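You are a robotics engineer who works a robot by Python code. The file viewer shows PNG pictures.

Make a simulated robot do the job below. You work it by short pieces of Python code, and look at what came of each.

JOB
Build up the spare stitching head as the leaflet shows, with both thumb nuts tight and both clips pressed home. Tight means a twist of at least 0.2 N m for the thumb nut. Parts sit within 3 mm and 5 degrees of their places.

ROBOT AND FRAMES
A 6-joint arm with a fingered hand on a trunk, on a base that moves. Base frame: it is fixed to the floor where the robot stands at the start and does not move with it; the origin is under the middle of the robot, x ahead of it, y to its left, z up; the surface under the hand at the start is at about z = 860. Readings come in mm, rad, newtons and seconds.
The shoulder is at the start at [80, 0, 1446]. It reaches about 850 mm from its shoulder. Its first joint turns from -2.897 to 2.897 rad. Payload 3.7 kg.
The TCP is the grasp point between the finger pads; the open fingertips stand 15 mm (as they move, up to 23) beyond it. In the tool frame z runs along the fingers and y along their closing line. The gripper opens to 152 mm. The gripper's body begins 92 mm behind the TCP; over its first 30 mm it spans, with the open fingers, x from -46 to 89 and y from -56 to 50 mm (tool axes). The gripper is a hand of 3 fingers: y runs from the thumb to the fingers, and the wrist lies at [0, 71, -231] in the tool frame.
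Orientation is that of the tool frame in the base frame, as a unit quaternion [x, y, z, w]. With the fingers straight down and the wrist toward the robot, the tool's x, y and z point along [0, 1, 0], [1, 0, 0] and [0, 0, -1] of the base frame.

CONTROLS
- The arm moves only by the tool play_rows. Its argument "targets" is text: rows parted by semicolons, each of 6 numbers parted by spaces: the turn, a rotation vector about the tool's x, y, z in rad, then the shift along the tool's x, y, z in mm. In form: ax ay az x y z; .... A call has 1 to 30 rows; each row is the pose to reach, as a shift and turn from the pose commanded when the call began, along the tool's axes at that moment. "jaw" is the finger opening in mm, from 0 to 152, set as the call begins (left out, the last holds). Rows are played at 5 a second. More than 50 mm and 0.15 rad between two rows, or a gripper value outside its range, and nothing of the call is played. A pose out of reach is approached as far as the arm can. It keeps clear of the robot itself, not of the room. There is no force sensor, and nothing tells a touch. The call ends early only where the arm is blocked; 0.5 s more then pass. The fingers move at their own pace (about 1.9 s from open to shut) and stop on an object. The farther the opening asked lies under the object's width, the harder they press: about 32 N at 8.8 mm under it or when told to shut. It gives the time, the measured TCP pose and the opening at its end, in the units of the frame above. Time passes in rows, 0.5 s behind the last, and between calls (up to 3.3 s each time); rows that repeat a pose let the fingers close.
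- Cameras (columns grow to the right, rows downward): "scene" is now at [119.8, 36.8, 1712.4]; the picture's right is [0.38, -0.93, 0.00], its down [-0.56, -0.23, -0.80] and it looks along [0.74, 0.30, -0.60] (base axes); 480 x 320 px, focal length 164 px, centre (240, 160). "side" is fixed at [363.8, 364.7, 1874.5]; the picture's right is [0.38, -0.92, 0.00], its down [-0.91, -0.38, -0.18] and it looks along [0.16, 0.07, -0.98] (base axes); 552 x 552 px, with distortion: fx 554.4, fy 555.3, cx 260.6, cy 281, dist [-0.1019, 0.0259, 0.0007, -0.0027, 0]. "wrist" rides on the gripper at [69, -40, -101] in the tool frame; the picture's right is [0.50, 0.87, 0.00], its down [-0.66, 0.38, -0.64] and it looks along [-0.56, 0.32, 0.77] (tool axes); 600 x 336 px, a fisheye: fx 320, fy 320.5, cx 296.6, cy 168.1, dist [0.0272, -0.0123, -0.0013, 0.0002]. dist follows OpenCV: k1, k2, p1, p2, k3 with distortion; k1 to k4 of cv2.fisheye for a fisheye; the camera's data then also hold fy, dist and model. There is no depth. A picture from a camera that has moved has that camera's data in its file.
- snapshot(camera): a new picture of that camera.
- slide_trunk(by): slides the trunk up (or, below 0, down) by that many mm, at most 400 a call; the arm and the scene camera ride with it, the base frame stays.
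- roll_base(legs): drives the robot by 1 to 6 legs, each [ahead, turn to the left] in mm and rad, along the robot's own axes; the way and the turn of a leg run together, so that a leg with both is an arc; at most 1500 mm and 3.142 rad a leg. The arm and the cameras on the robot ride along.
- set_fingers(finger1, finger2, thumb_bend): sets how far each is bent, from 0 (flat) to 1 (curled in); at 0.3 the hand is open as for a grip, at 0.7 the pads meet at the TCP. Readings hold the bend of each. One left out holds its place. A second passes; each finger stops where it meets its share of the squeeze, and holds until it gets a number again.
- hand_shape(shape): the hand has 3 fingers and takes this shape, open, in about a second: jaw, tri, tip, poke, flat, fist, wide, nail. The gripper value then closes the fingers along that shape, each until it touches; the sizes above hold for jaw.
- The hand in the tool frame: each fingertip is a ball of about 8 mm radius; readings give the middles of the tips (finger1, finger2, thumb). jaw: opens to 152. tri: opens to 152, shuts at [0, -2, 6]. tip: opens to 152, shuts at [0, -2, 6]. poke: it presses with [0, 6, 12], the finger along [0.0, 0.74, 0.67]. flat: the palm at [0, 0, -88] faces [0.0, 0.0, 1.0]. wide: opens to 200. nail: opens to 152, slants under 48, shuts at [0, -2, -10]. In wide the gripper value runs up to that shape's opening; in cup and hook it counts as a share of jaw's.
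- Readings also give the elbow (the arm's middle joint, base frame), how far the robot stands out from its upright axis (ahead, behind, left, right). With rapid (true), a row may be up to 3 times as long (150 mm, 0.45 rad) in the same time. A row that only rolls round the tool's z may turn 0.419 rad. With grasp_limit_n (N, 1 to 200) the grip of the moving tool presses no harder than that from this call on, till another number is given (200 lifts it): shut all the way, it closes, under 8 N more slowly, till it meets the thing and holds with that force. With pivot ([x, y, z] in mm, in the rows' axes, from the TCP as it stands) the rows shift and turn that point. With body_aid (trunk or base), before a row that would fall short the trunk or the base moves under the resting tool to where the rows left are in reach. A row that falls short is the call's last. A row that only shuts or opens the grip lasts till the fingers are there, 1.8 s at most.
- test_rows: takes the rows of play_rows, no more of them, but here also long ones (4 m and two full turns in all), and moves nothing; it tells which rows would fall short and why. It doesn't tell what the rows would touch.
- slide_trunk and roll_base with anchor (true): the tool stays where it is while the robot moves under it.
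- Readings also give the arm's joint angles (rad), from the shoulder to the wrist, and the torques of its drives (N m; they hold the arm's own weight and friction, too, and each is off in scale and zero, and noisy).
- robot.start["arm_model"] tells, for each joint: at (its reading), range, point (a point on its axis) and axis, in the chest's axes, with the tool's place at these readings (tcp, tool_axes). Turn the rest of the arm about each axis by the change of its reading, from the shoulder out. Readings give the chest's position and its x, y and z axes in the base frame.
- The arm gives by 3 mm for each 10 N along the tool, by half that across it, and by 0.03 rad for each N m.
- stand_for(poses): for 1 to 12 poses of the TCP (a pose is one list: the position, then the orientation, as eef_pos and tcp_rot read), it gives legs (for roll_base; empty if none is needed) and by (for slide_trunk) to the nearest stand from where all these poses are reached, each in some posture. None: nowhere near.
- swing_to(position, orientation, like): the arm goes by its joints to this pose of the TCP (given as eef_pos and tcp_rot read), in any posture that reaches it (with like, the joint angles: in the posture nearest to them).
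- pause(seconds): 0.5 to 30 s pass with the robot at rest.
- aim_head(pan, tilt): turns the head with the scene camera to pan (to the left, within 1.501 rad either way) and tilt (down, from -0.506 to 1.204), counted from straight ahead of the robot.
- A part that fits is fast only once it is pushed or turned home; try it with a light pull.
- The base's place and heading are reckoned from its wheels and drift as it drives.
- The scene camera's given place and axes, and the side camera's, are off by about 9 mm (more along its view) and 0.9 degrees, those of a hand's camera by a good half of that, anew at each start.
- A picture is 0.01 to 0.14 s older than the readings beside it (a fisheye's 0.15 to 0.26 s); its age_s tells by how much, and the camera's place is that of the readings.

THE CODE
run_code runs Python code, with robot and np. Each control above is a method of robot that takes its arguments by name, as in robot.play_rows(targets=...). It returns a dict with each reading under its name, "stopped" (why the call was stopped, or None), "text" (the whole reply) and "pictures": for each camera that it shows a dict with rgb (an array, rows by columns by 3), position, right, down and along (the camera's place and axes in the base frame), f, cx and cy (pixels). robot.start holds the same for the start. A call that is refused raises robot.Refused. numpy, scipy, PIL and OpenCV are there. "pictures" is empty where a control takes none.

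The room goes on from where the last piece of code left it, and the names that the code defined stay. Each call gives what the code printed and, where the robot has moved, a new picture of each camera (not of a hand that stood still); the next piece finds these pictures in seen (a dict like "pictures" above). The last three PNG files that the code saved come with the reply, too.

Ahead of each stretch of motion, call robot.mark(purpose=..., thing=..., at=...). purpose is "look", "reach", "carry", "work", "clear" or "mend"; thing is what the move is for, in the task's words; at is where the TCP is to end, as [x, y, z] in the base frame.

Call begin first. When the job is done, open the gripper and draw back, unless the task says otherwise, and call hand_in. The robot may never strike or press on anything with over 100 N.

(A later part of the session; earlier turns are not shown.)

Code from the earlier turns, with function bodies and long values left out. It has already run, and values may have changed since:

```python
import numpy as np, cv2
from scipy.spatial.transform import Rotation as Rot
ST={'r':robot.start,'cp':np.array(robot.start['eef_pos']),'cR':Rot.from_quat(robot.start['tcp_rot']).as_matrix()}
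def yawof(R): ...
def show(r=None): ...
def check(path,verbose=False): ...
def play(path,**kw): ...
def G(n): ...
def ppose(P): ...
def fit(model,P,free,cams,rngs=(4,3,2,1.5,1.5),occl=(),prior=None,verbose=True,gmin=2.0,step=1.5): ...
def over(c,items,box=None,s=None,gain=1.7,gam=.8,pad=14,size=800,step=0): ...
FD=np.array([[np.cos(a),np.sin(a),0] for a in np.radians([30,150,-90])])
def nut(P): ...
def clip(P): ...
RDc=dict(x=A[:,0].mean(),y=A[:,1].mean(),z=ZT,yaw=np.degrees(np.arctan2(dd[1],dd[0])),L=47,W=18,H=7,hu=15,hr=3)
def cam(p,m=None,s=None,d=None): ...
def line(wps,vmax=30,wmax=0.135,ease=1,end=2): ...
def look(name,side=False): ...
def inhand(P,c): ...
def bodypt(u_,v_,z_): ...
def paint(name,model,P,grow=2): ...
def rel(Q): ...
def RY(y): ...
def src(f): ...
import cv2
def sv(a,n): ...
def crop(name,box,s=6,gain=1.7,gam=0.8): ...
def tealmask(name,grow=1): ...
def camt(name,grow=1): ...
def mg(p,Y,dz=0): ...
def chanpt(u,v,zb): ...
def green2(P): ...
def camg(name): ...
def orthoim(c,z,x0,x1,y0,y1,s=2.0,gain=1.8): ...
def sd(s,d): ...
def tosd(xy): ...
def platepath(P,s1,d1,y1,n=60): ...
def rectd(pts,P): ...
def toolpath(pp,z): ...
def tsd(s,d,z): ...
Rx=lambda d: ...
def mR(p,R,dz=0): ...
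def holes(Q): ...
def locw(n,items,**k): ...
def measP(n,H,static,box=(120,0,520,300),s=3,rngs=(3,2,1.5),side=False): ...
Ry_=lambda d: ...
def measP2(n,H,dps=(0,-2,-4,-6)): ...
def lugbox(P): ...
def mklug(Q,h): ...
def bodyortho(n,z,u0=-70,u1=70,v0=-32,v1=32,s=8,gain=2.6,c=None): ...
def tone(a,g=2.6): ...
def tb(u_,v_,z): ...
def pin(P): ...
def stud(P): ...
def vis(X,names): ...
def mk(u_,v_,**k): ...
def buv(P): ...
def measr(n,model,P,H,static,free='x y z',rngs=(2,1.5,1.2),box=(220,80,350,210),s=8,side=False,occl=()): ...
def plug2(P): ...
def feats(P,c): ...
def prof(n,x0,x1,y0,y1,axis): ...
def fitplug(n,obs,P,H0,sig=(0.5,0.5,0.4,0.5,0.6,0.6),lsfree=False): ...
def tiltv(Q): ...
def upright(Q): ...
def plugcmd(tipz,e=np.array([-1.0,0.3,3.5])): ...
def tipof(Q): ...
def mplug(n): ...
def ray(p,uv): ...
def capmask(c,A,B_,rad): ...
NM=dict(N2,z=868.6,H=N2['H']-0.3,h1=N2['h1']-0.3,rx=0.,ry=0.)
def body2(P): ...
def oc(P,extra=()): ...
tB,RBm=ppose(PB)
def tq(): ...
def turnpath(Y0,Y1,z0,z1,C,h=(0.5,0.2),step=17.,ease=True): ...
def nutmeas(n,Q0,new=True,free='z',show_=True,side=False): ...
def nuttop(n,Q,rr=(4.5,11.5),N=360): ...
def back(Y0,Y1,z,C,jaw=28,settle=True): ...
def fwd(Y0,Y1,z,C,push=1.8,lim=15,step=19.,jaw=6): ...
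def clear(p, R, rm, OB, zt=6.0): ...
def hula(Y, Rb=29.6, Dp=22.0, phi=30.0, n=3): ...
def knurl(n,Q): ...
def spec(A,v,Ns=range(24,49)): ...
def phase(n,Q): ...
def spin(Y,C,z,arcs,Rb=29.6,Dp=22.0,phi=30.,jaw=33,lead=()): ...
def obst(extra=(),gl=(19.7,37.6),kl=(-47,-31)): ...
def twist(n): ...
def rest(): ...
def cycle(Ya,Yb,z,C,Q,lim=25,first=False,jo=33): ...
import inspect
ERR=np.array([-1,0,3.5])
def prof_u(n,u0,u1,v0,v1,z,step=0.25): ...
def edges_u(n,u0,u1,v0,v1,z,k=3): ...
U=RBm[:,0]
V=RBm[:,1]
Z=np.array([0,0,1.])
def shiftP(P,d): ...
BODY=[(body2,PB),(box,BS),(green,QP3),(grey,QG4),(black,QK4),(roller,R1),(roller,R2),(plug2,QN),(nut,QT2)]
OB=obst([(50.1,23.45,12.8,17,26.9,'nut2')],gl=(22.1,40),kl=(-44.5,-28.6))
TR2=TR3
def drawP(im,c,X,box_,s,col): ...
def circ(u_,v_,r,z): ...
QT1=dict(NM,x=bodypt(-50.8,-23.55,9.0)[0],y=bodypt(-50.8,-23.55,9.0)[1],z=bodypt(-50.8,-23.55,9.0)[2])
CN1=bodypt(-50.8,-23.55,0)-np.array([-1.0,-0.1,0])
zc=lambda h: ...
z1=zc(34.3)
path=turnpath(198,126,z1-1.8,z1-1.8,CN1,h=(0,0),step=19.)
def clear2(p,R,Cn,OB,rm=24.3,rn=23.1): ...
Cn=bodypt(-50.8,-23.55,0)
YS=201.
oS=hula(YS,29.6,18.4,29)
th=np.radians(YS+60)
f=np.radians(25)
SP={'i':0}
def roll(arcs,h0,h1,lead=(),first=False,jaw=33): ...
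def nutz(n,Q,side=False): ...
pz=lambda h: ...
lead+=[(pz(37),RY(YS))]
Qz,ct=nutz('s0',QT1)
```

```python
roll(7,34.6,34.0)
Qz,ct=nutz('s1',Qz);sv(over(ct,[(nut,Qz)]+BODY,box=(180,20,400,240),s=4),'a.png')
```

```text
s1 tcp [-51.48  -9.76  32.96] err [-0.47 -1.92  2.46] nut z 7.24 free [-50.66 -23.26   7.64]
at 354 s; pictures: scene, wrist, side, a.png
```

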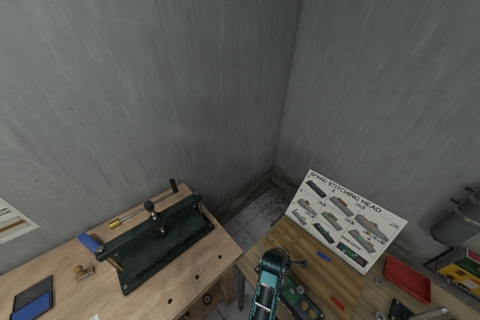

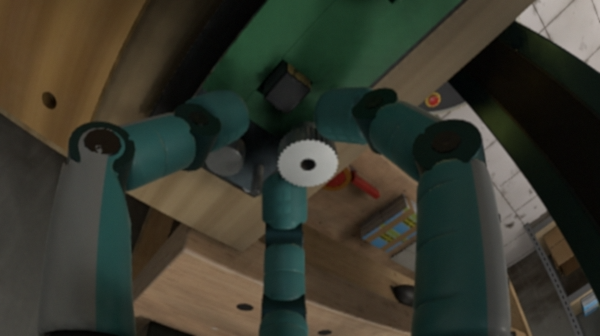

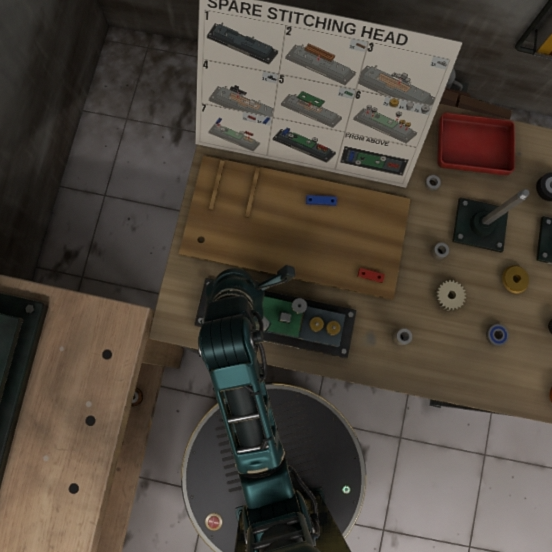

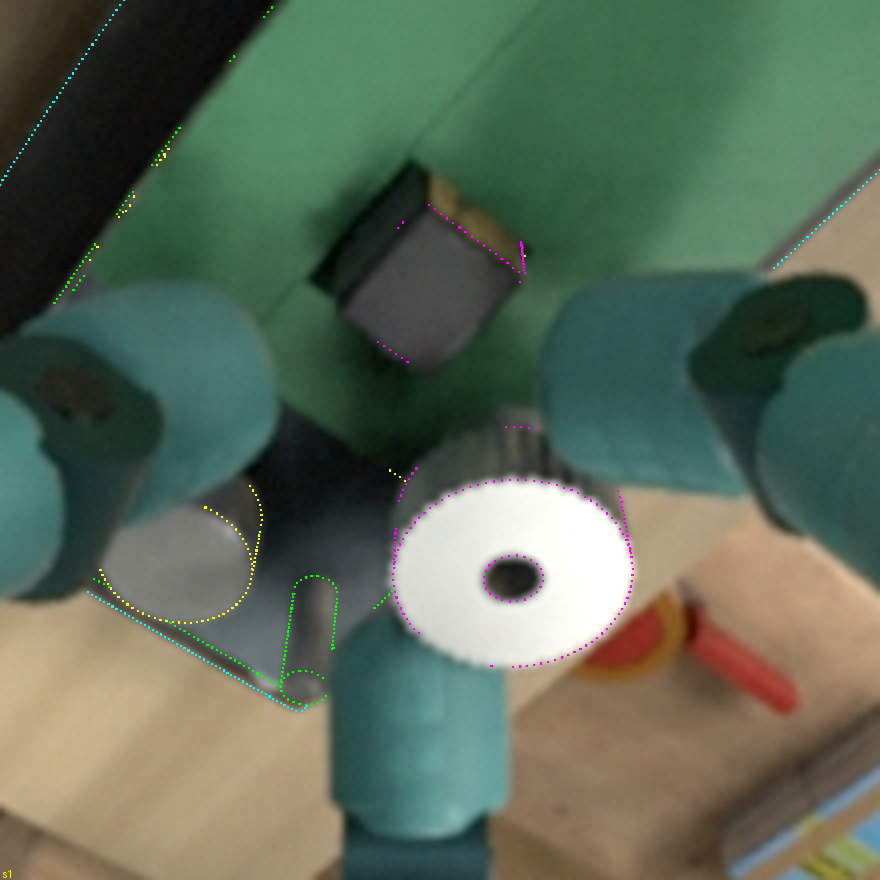

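```python
roll(7,34.2,34.0)
Qz,ct=nutz('s2',Qz)
roll(7,34.0,33.6)
Qz,ct=nutz('s3',Qz);sv(over(ct,[(nut,Qz)]+BODY,box=(180,20,400,240),s=4),'a.png')
```

```text
s2 tcp [-61.79 -31.86  34.12] err [0.08 0.09 3.61] nut z 6.27 free [-50.78 -23.58   6.26]
s3 tcp [-37.32 -28.98  34.21] err [-1.63 -0.04  4.1 ] nut z 5.43 free [-50.58 -23.58   5.7 ]
at 366 s; pictures: scene, wrist, side, a.png
```

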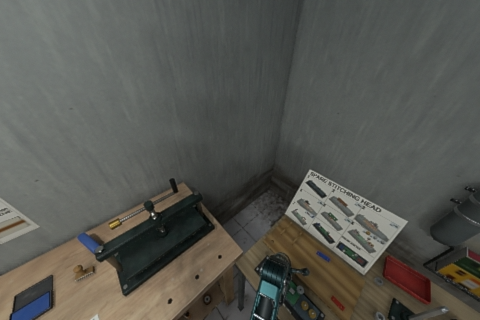

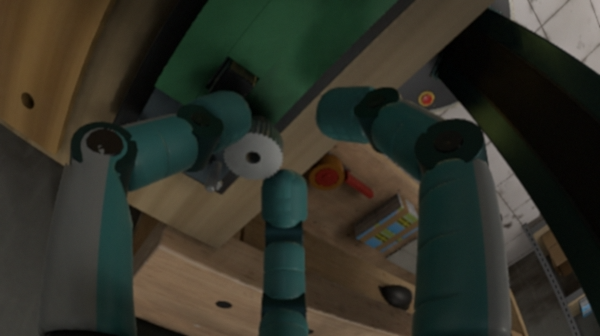

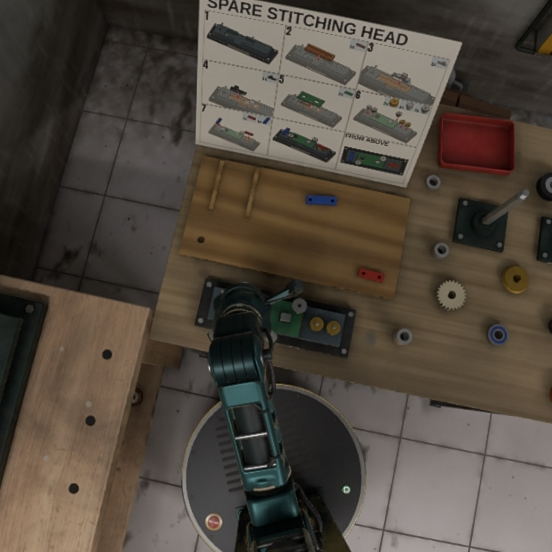

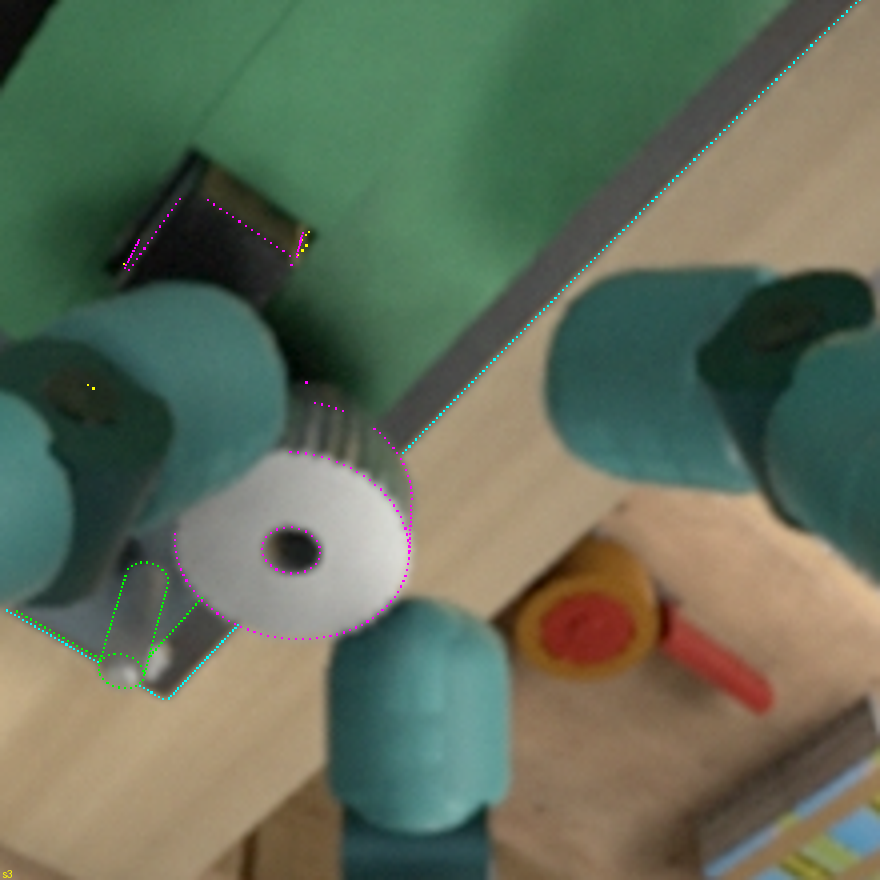

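```python
roll(7,33.5,33.2)
Qz,ct=nutz('s4',Qz);sv(over(ct,[(nut,Qz)]+BODY,box=(180,20,400,240),s=4),'a.png');show()
```

```text
s4 tcp [-54.11 -11.08  32.11] err [-2.24  0.43  2.41] nut z 4.97 free [-51.06 -23.6    4.73]
t 372.3 stopped None p [461.6 440.8 929.6] yaw -159.1 tilt 0.2 err [-0.69  2.42  3.5 ] [-0.19  0.13 -0.13] gap 33.3 bend [0.61, 0.63, 0.62] tips [[22.4, 12.9, 5.8], [-19.5, 11.3, 4.3], [-0.3, -24.5, 5.8]] q [-0.042, -0.115, 0.0, 2.059, -0.201, -1.279, -2.85] chest [131.9, 212.9, 1441.0]
at 372 s; pictures: scene, wrist, side, a.png
```

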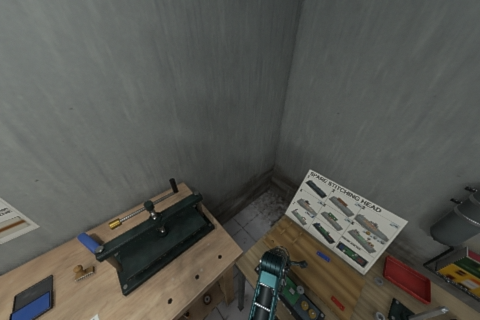

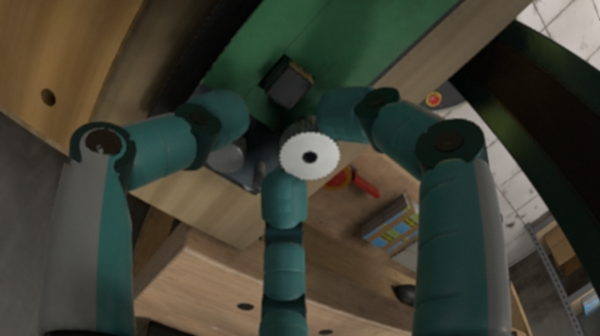

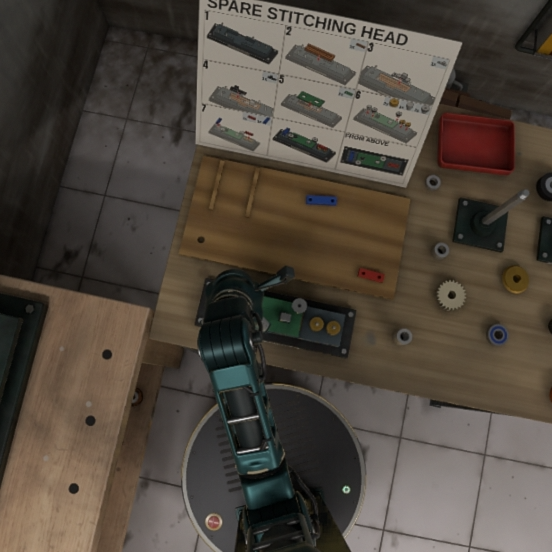

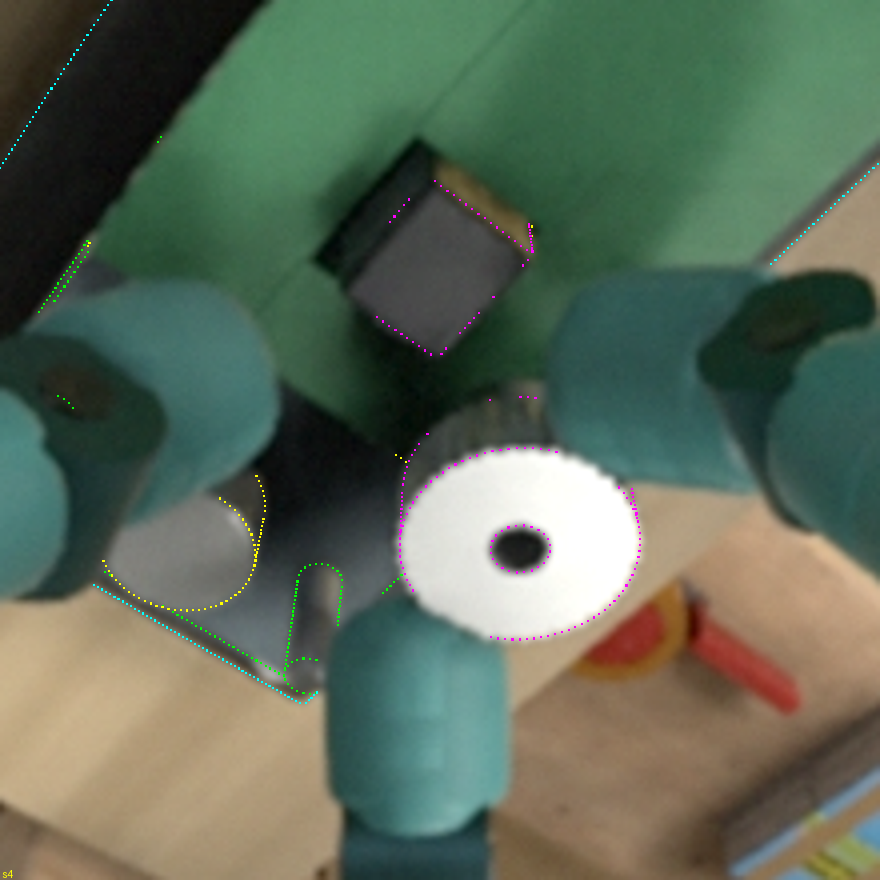

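```python
QT1=dict(QT1,z=896.4+4.8)
robot.mark(purpose='work',thing='second thumb nut',at=[float(CN1[0]),float(CN1[1]),float(zc(31.2))])
p0=ST['cp'].copy();pc=pz(31.2)
play([(p0*0.4+pc*0.6+0.6*Z,RY(202)),(pc,RY(203))],jaw=33)
play([(pc,RY(203))],jaw=0,grasp_limit_n=25);rest()
Qz,ct=nutz('s5',QT1);show();sv(over(ct,[(nut,Qz)]+BODY,box=(220,60,350,210),s=6),'a.png')
```

```text
s5 tcp [-51.46 -23.87  30.08] err [-1.44  0.49  2.38] nut z 5.27 free [-50.89 -23.55   5.19]
t 375.1 stopped None p [447.2 435.  926.4] yaw -157.4 tilt 0.2 err [-2.19  1.61  2.3 ] [-0.16 -0.03 -0.41] gap 22.1 bend [0.66, 0.66, 0.64] tips [[15.4, 9.4, 4.8], [-14.9, 8.8, 5.2], [0.7, -18.0, 4.7]] q [-0.051, -0.157, 0.0, 2.091, -0.188, -1.264, -2.869] chest [131.8, 212.5, 1439.7]
at 375 s; pictures: scene, wrist, side, a.png
```

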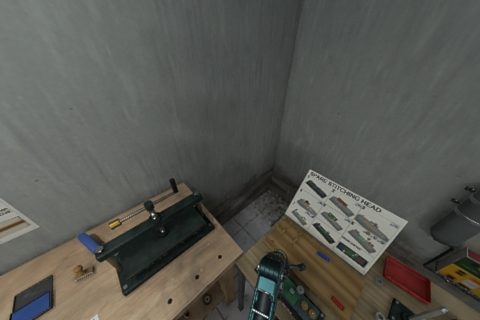

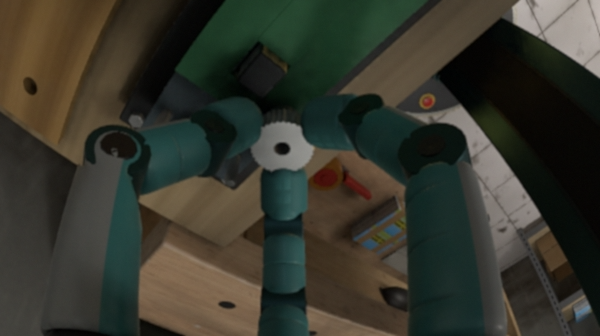

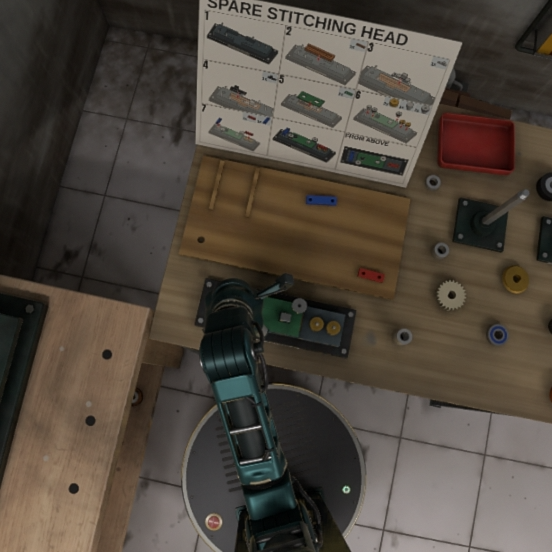

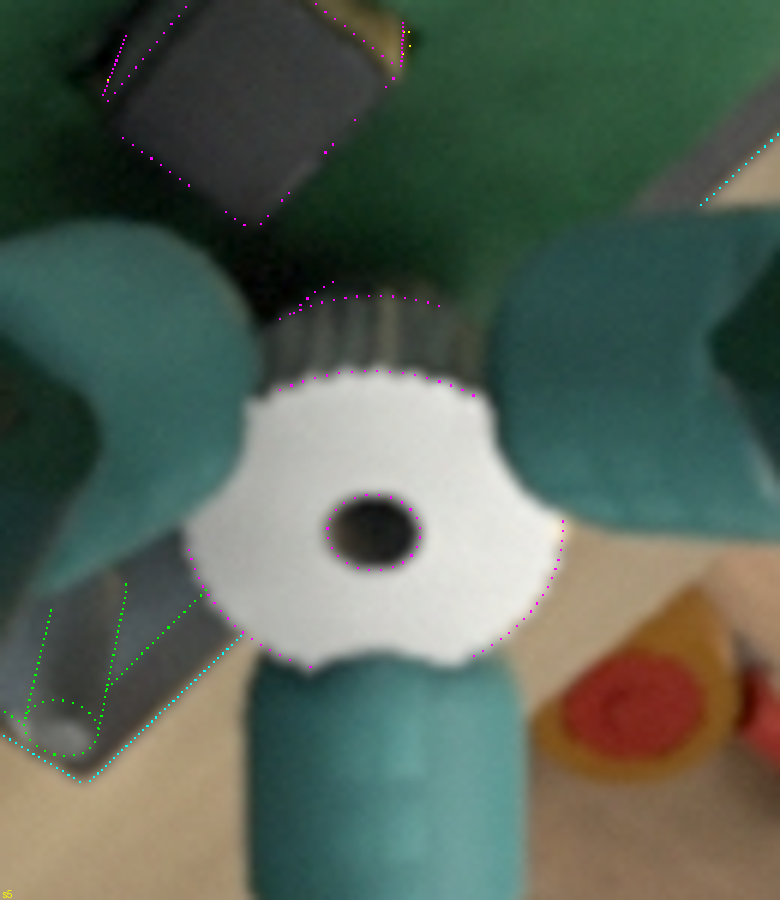

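```python
def stroke(n,Ya,Yb,h):
    path=turnpath(Ya,Yb,zc(h),zc(h),CN1,h=(0,0),step=17.);assert check(path)>0.02
    play(path);rest();Qz,ct=nutz(n,QT1);c=cam(n)
    print('lag',np.round(np.degrees(Rot.from_matrix(c['tR']@ST['cR'].T).as_rotvec()),2));show();tq();return Qz,ct
Qz,ct=stroke('s6',203,126,31.7);sv(over(ct,[(nut,Qz)]+BODY,box=(180,20,400,240),s=4),'a.png')
```

```text
s6 tcp [-51.01 -21.97  30.76] err [0.52 0.39 2.56] nut z 4.85 free [-50.59 -24.01   5.4 ]
lag [-0.08 -0.42 -0.25]
t 377.1 stopped None p [450.4 433.5 927.1] yaw 125.9 tilt 0.4 err [1.01 0.11 2.5 ] [-0.11 -0.4  -0.11] gap 21.8 bend [0.65, 0.66, 0.65] tips [[16.7, 10.7, 4.8], [-14.5, 7.6, 5.8], [-1.0, -17.4, 5.5]] q [-0.213, 0.059, 0.0, 1.861, -0.757, -1.965, -1.644] chest [130.4, 213.8, 1440.2]
torques [0.43, 6.2, -0.8, 4.54, -0.96, -0.75, -0.29]
at 377 s; pictures: scene, wrist, side, a.png
```

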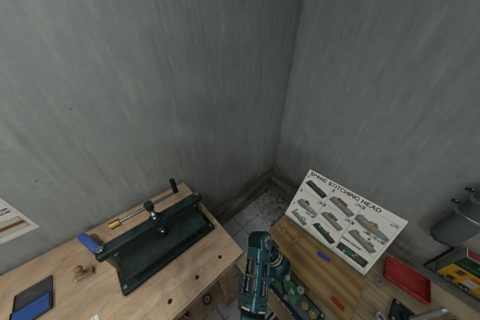

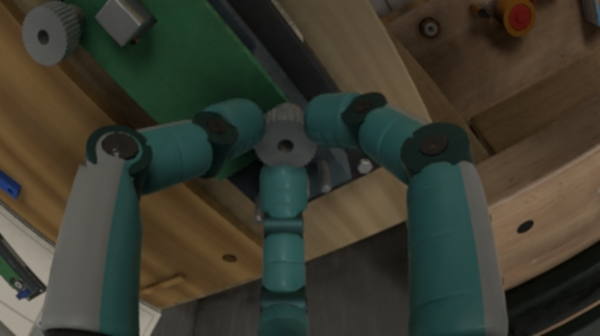

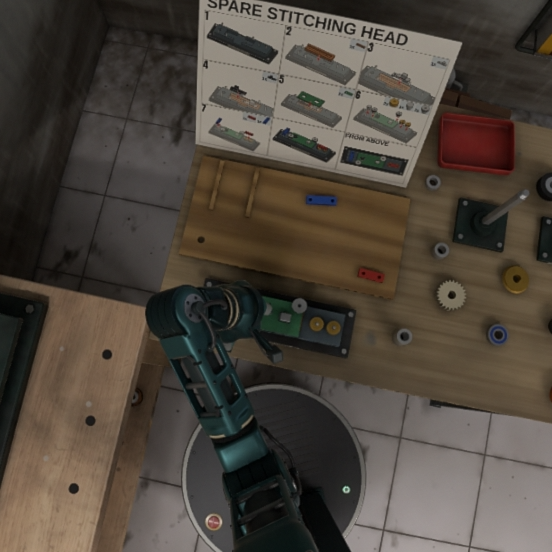

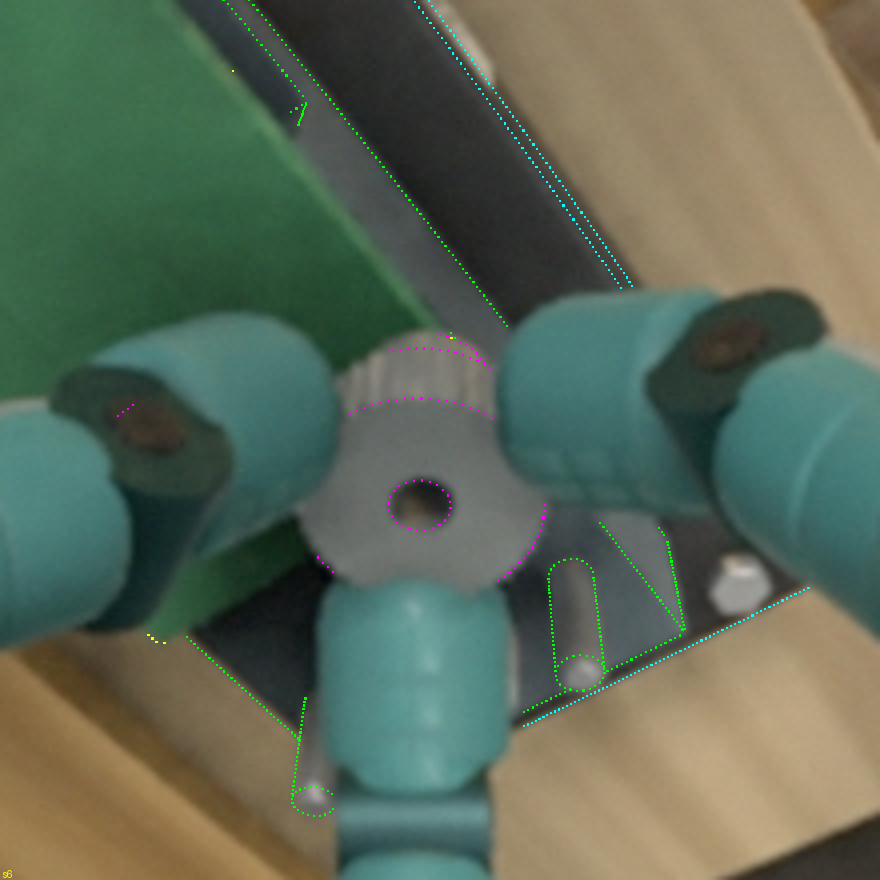

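```python
def again(n,h=31.6,Ya=203,Yb=126,o=(0.5,0.3)):
    oo=o[0]*U+o[1]*V
    path=[(pz(32.6),RY(126)),(pz(38),RY(127))]+turnpath(127,Ya,zc(39),zc(39),CN1,h=(0,0),step=23.)+[(pz(h+1.5)+oo,RY(Ya)),(pz(h)+oo,RY(Ya))]
    assert check(path)>0.02;play(path,jaw=33)
    play([(pz(h)+oo,RY(Ya))],jaw=0,grasp_limit_n=25);Qz,ct=nutz(n+'a',QT1);print(ST['r']['fingertips'])
    path=[(pz(h)+oo,RY(Ya-4))]
    ys=np.linspace(Ya-4,Yb,6)[1:];w=np.array([0.9,1.1,1.1,1.1,0.6]);ys=Ya-4+(Yb-Ya+4)*np.cumsum(w)/w.sum()
    path+=[(pz(h+0.2)+oo*0.5,RY(ys[0]))] if False else [(pz(h)+oo*(1-0.2*(i+1)),RY(y)) for i,y in enumerate(ys)]
    play(path);rest();Qz,ct=nutz(n,QT1);c=cam(n)
    print('lag',np.round(np.degrees(Rot.from_matrix(c['tR']@ST['cR'].T).as_rotvec()),2));show();tq();return Qz,ct
Qz,ct=again('s7');sv(over(ct,[(nut,Qz)]+BODY,box=(180,20,400,240),s=4),'a.png')
```

```text
s7a tcp [-50.1  -23.75  32.15] err [-1.45 -0.39  4.05] nut z 5.11 free [-50.81 -23.67   4.98]
[[15.3, 8.9, 5.0], [-17.1, 10.3, 6.6], [0.1, -19.2, 5.2]]
s7 tcp [-50.49 -23.87  31.09] err [-1.26 -0.46  2.98] nut z 4.73 free [-50.66 -24.02   5.33]
lag [-0.   -0.23  0.51]
t 383.1 stopped None p [448.2 434.8 927.2] yaw 126.6 tilt 0.4 err [-1.19  1.41  2.7 ] [-0.11 -0.4   0.62] gap 21.9 bend [0.66, 0.65, 0.64] tips [[15.3, 8.9, 5.0], [-15.5, 9.6, 4.7], [0.6, -16.2, 5.4]] q [-0.213, 0.056, 0.0, 1.864, -0.754, -1.96, -1.656] chest [130.1, 213.2, 1440.8]
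torques [0.09, 9.51, -0.88, 5.54, -0.99, 0.49, 0.54]
at 383 s; pictures: scene, wrist, side, a.png
```

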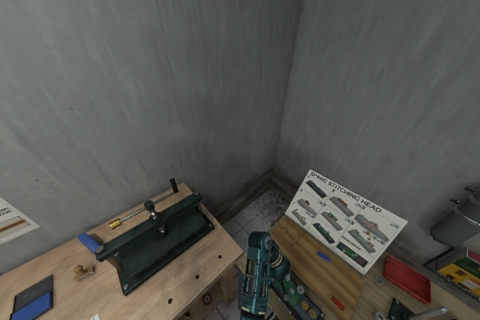

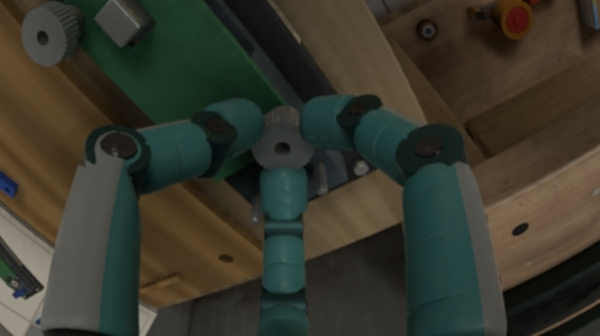

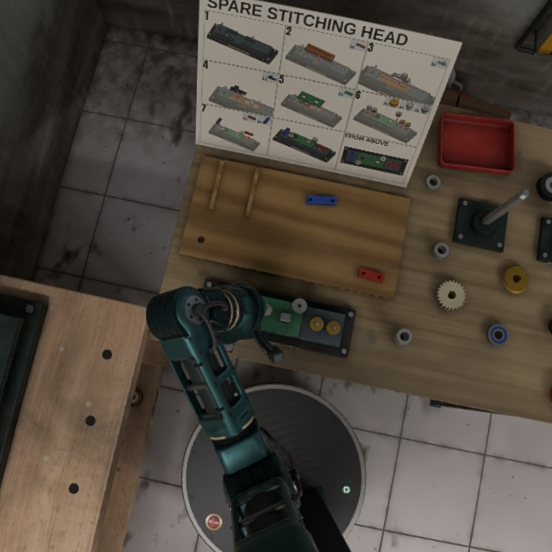

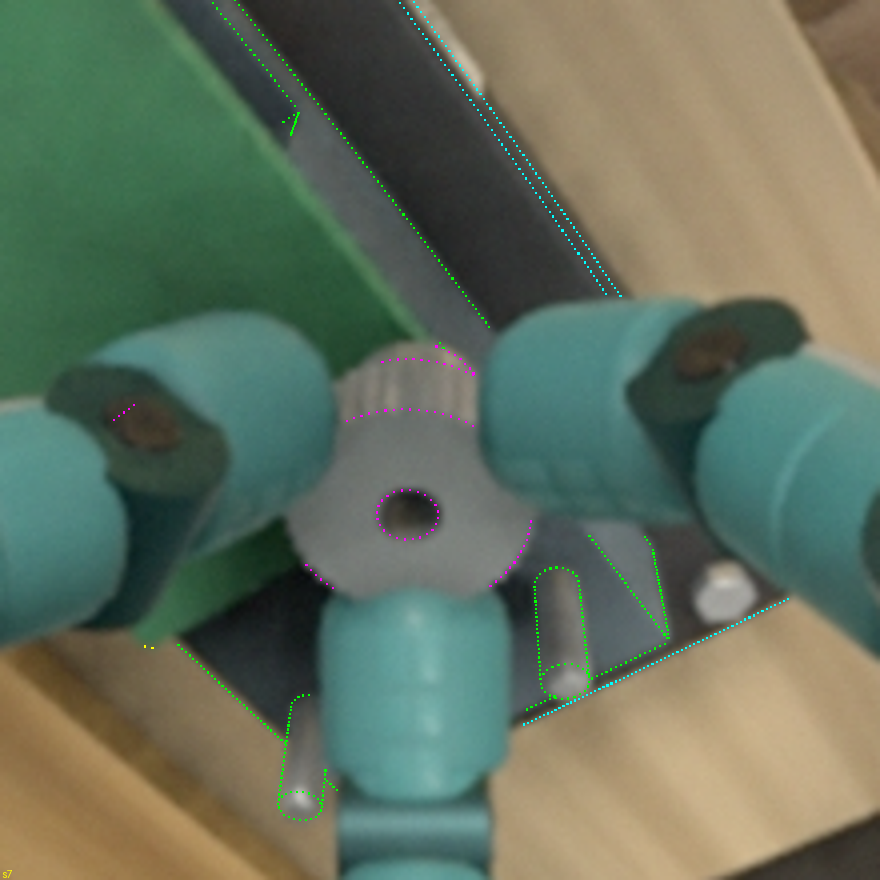

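```python
BODY=BODY+[(nut,QT1)]
robot.mark(purpose='clear',thing='second thumb nut',at=[float(x) for x in pz(62)])
print([mg([624.7,239.6,z],128) for z in (880,900,930)],[mg(bodypt(102.3,6,z),130.5) for z in (25,35,55)])
p0=ST['cp'].copy()
path=[(pz(32),RY(126)),(pz(36),RY(126)),(pz(50)+4*U+2*V,RY(127)),(pz(62)+14*U+10*V,RY(128))];print(check(path))
play(path,jaw=36)
robot.mark(purpose='reach',thing='red clip',at=[624.7,239.6,885.])
ST['r']=robot.hand_shape(shape='nail');show()
pR=np.array([624.7+5,239.6,868.6+52]);p0=ST['cp'].copy()
path=line([(p0,ST['cR']),(p0*0.4+pR*0.6+[0,0,26],RY(128)),(pR+[-8,9,10]-ERR,RY(128)),(pR-ERR,RY(128))],vmax=38);print(len(path),check(path))
play(path,jaw=40);rest();show();look('r0',True)
sv(crop('r0',(0,0,600,336),2.4,1.9),'a.png')
```

```text
[0.71, 0.65, 0.56] [0.42, 0.39, 0.33]
0.02469023485011812
t 386.1 stopped None p [460.7 421.4 958.4] yaw 127.9 tilt 0.3 err [-1.06 -0.04  3.5 ] [-0.25  0.03 -0.08] gap 144.6 bend [0.31, 0.31, 0.32] tips [[72.0, 42.2, 7.3], [-72.2, 40.1, 6.3], [0.0, -85.6, 6.0]] q [-0.157, 0.079, 0.0, 1.958, -0.778, -1.997, -1.801] chest [130.8, 213.4, 1440.0]
9 0.0575880763287433
t 389.0 stopped None p [629.3 240.2 921.3] yaw 127.9 tilt 0.2 err [-1.4  0.6  4.2] [-0.22 -0.07 -0.08] gap 38.1 bend [0.66, 0.66, 0.51] tips [[22.2, 12.6, -9.3], [-22.0, 12.6, -10.0], [0.5, -28.2, -9.3]] q [0.527, 0.284, 0.0, 1.531, -0.585, -1.422, -2.164] chest [131.1, 213.2, 1440.0]
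at 389 s; pictures: scene, wrist, side, a.png
```

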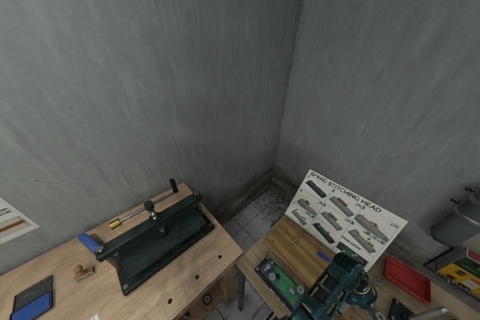

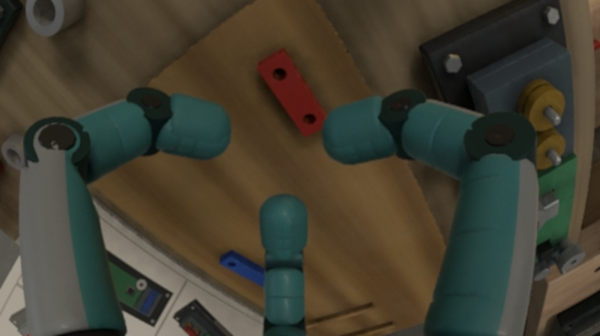

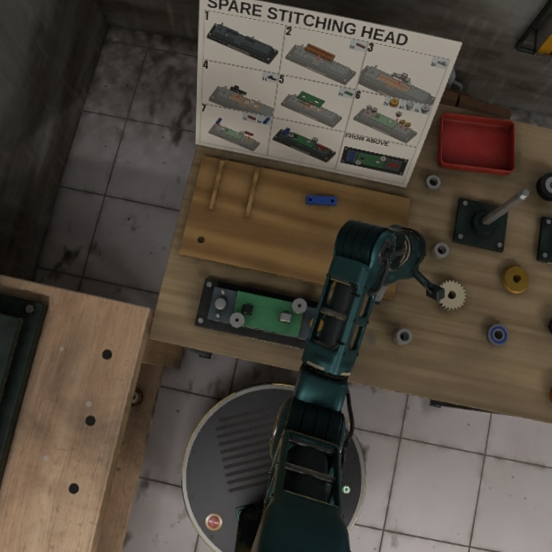

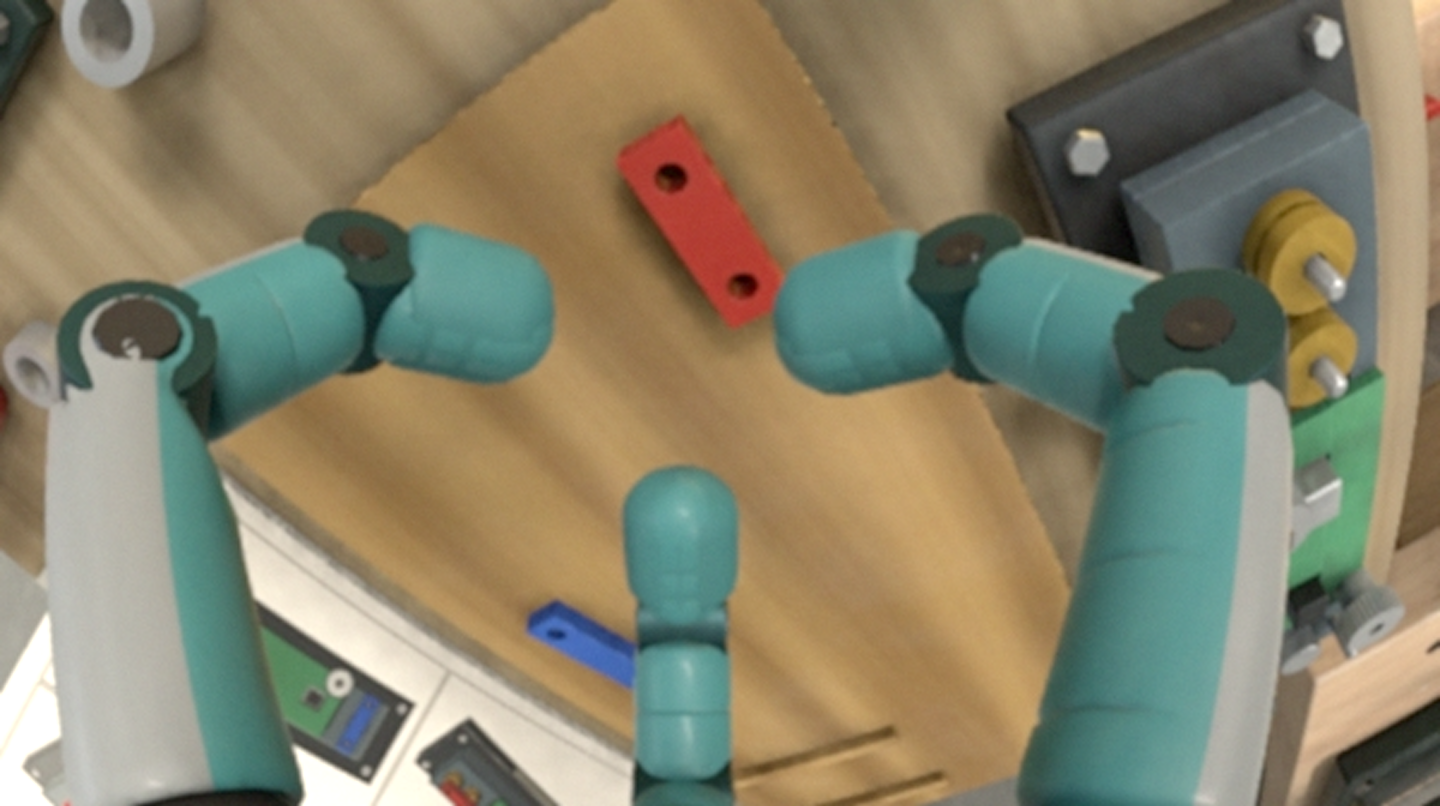

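```python
G('r0')['fm']=tealmask('r0',3)
c=locw('r0',BODY+TR2);ct=camt('r0',2)
RD1=fit(clip,dict(RDc),'x y yaw',[ct],rngs=(3,2,1.5,1.2));print(RD1)
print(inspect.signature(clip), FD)
a=crop('r0',(120,75,260,185),7,2.0);b=crop('r0',(305,75,445,185),7,2.0)
sv(np.vstack([a,b]),'a.png')
sv(over(ct,[(clip,RD1)],box=(240,35,350,150),s=8),'b.png')
```

```text
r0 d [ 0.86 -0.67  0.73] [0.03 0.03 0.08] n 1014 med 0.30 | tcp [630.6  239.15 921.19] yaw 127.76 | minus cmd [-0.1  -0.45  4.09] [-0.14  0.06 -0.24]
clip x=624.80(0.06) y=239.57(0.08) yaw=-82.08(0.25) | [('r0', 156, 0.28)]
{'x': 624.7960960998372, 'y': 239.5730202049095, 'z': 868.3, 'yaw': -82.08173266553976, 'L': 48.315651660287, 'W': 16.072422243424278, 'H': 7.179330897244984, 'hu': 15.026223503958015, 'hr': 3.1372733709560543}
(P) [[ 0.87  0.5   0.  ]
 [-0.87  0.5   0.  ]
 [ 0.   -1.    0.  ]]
at 389 s; pictures: a.png, b.png
```

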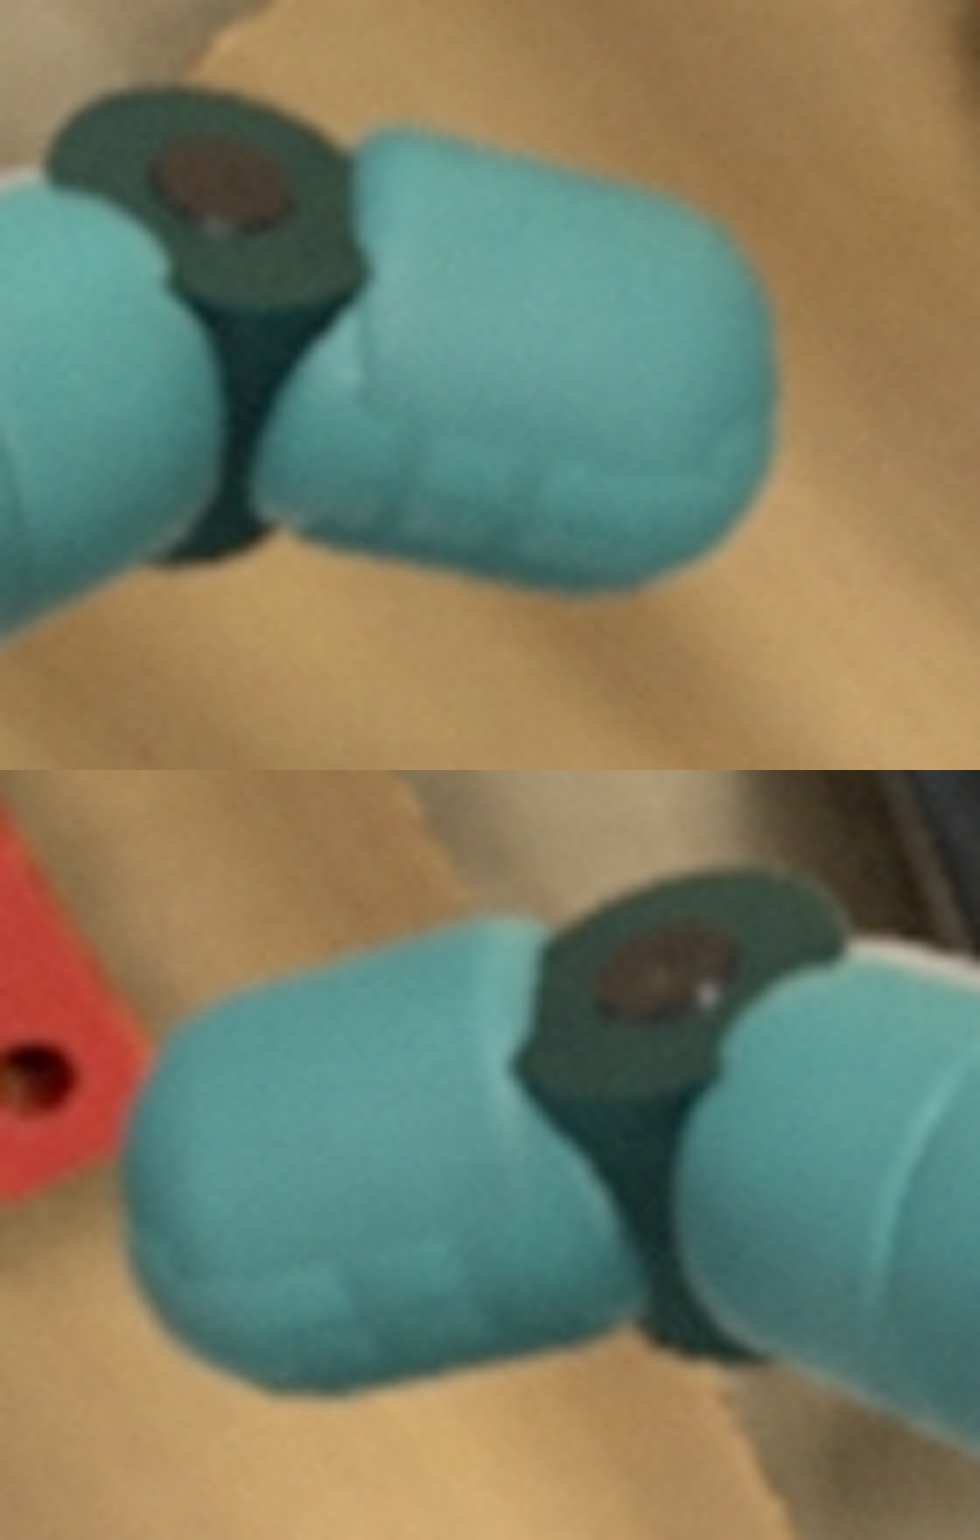

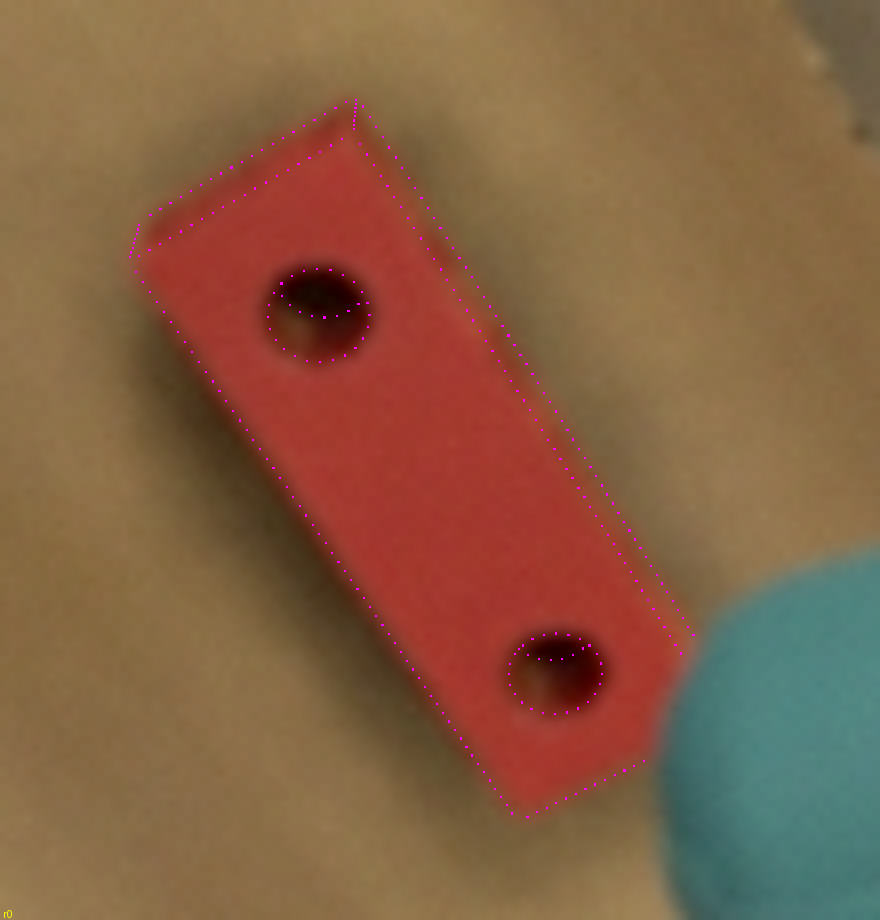

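```python
from scipy.optimize import least_squares
def tealc(n):
    im=cv2.GaussianBlur(G(n)['rgb'].astype(np.float32),(0,0),0.6);s=(im[...,1]+im[...,2])/2-im[...,0]
    s=s/(im.sum(2)/3+10);S=cv2.resize(s,None,fx=4,fy=4,interpolation=cv2.INTER_CUBIC)
    m=(S>0.03).astype(np.uint8);cs,_=cv2.findContours(m,cv2.RETR_LIST,cv2.CHAIN_APPROX_NONE)
    return np.vstack([(k[:,0,:]+0.5)/4-0.5 for k in cs if len(k)>200])
def capfit(n,k,bx_,x0,fixr=None):
    c=cam(n);P=tealc(n);P=P[(P[:,0]>bx_[0])&(P[:,0]<bx_[2])&(P[:,1]>bx_[1])&(P[:,1]<bx_[3])][::3]
    D=np.array([ray(c,p) for p in P]).reshape(-1,3);D/=np.linalg.norm(D,axis=1)[:,None];D=D@c['tR'];o=c['tR'].T@(c['position']-c['tp'])
    def res(x):
        A=FD[k]*x[0]+[0,0,x[1]];ax=FD[k]*np.sin(x[2])+[0,0,-np.cos(x[2])]
        pts=A[None]+np.linspace(0,25,51)[:,None]*ax[None]-o
        d=np.linalg.norm(np.cross(pts[None],D[:,None]),axis=2).min(1);return d-(x[3] if fixr is None else fixr)
    s=least_squares(res,x0,loss='soft_l1',f_scale=0.3);print(n,k,'r %.1f z %.1f slant %.0f rho %.1f'%(s.x[0],s.x[1],np.degrees(s.x[2]),s.x[3]),'rms %.2f'%np.sqrt(np.mean(res(s.x)**2)),len(P));return s.x
x1=capfit('r0',0,(318,92,378,170),[30,-6,1.0,10]);x3=capfit('r0',2,(178,90,240,165),[32,-6,1.0,10])
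x1=capfit('p0',0,(325,75,365,140),[35,6,0.6,10]);x3=capfit('p0',2,(198,75,240,140),[35,6,0.6,10])
```

```text
r0 0 r 29.4 z -7.7 slant 74 rho 10.5 rms 0.16 188
r0 2 r 32.4 z -6.5 slant 73 rho 10.5 rms 0.15 178
p0 0 r 27.5 z 12.0 slant 55 rho 11.5 rms 0.42 55
p0 2 r 27.7 z 17.2 slant 29 rho 11.9 rms 0.48 48
at 389 s; pictures: none, as the robot has not moved
```

```python
c=cam('r0')
def bp(c,uv,z): d=ray(c,np.array(uv,float)).reshape(3);return c['position']+d*(z-c['position'][2])/d[2]
e1,e2=bp(c,(331,27),868.6),bp(c,(441,238),868.6);tR_,RR_=ppose(RD1);print(e1,e2,RR_.T@(e1-tR_),RR_.T@(e2-tR_))
YR=RD1['yaw']+210;R=RY(YR);f1=R@FD[0];ax=R@(FD[2]-FD[1]);ax/=np.linalg.norm(ax)
tgt=np.r_[tR_[:2],877.5]-6.5*f1-0.8*ax;print(YR,tgt)
e=c['tp']-ST['cp'];pc=tgt-np.array([-0.5,-0.3,3.8]);p0=ST['cp'].copy()
path=[(p0+(pc-p0)*[1,1,t],R) for t in (0.25,0.62,0.9,1.0)]
play(path);rest();look('r1');G('r1')['fm']=tealmask('r1',3);c=locw('r1',BODY+TR2);ct=camt('r1',2);show()
print('clip in tool',inhand(RD1,ct)[0],'toward f1 %.1f along %.1f'%((tR_-c['tp'])@f1,(tR_-c['tp'])@ax))
sv(over(ct,[(clip,RD1)],box=(200,70,380,230),s=5.5),'a.png')
```

```text
[595.13 213.58 868.6 ] [559.6  407.72 868.6 ] [ 21.66 -32.97   0.3 ] [-175.53  -41.41    0.3 ]
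127.91826733446024 [631.12 241.26 877.5 ]
r1 d [-0.67 -1.17 -0.25] [0.03 0.16 0.02] n 882 med 0.30 | tcp [631.54 240.23 878.64] yaw 127.63 | minus cmd [-0.08 -1.33  4.94] [-0.13 -0.03 -0.28]
t 390.7 stopped None p [630.9 241.6 879.3] yaw 127.9 tilt 0.2 err [-0.72  0.04  5.6 ] [-0.22 -0.07  0.  ] gap 39.0 bend [0.65, 0.65, 0.51] tips [[23.0, 13.6, -10.1], [-24.0, 14.0, -9.7], [0.5, -28.2, -9.3]] q [0.524, 0.284, 0.0, 1.372, -0.604, -1.292, -2.07] chest [131.0, 213.3, 1440.0]
clip in tool [ 5.73  3.62 10.34] toward f1 6.8 along -0.3
at 391 s; pictures: scene, wrist, side, a.png
```

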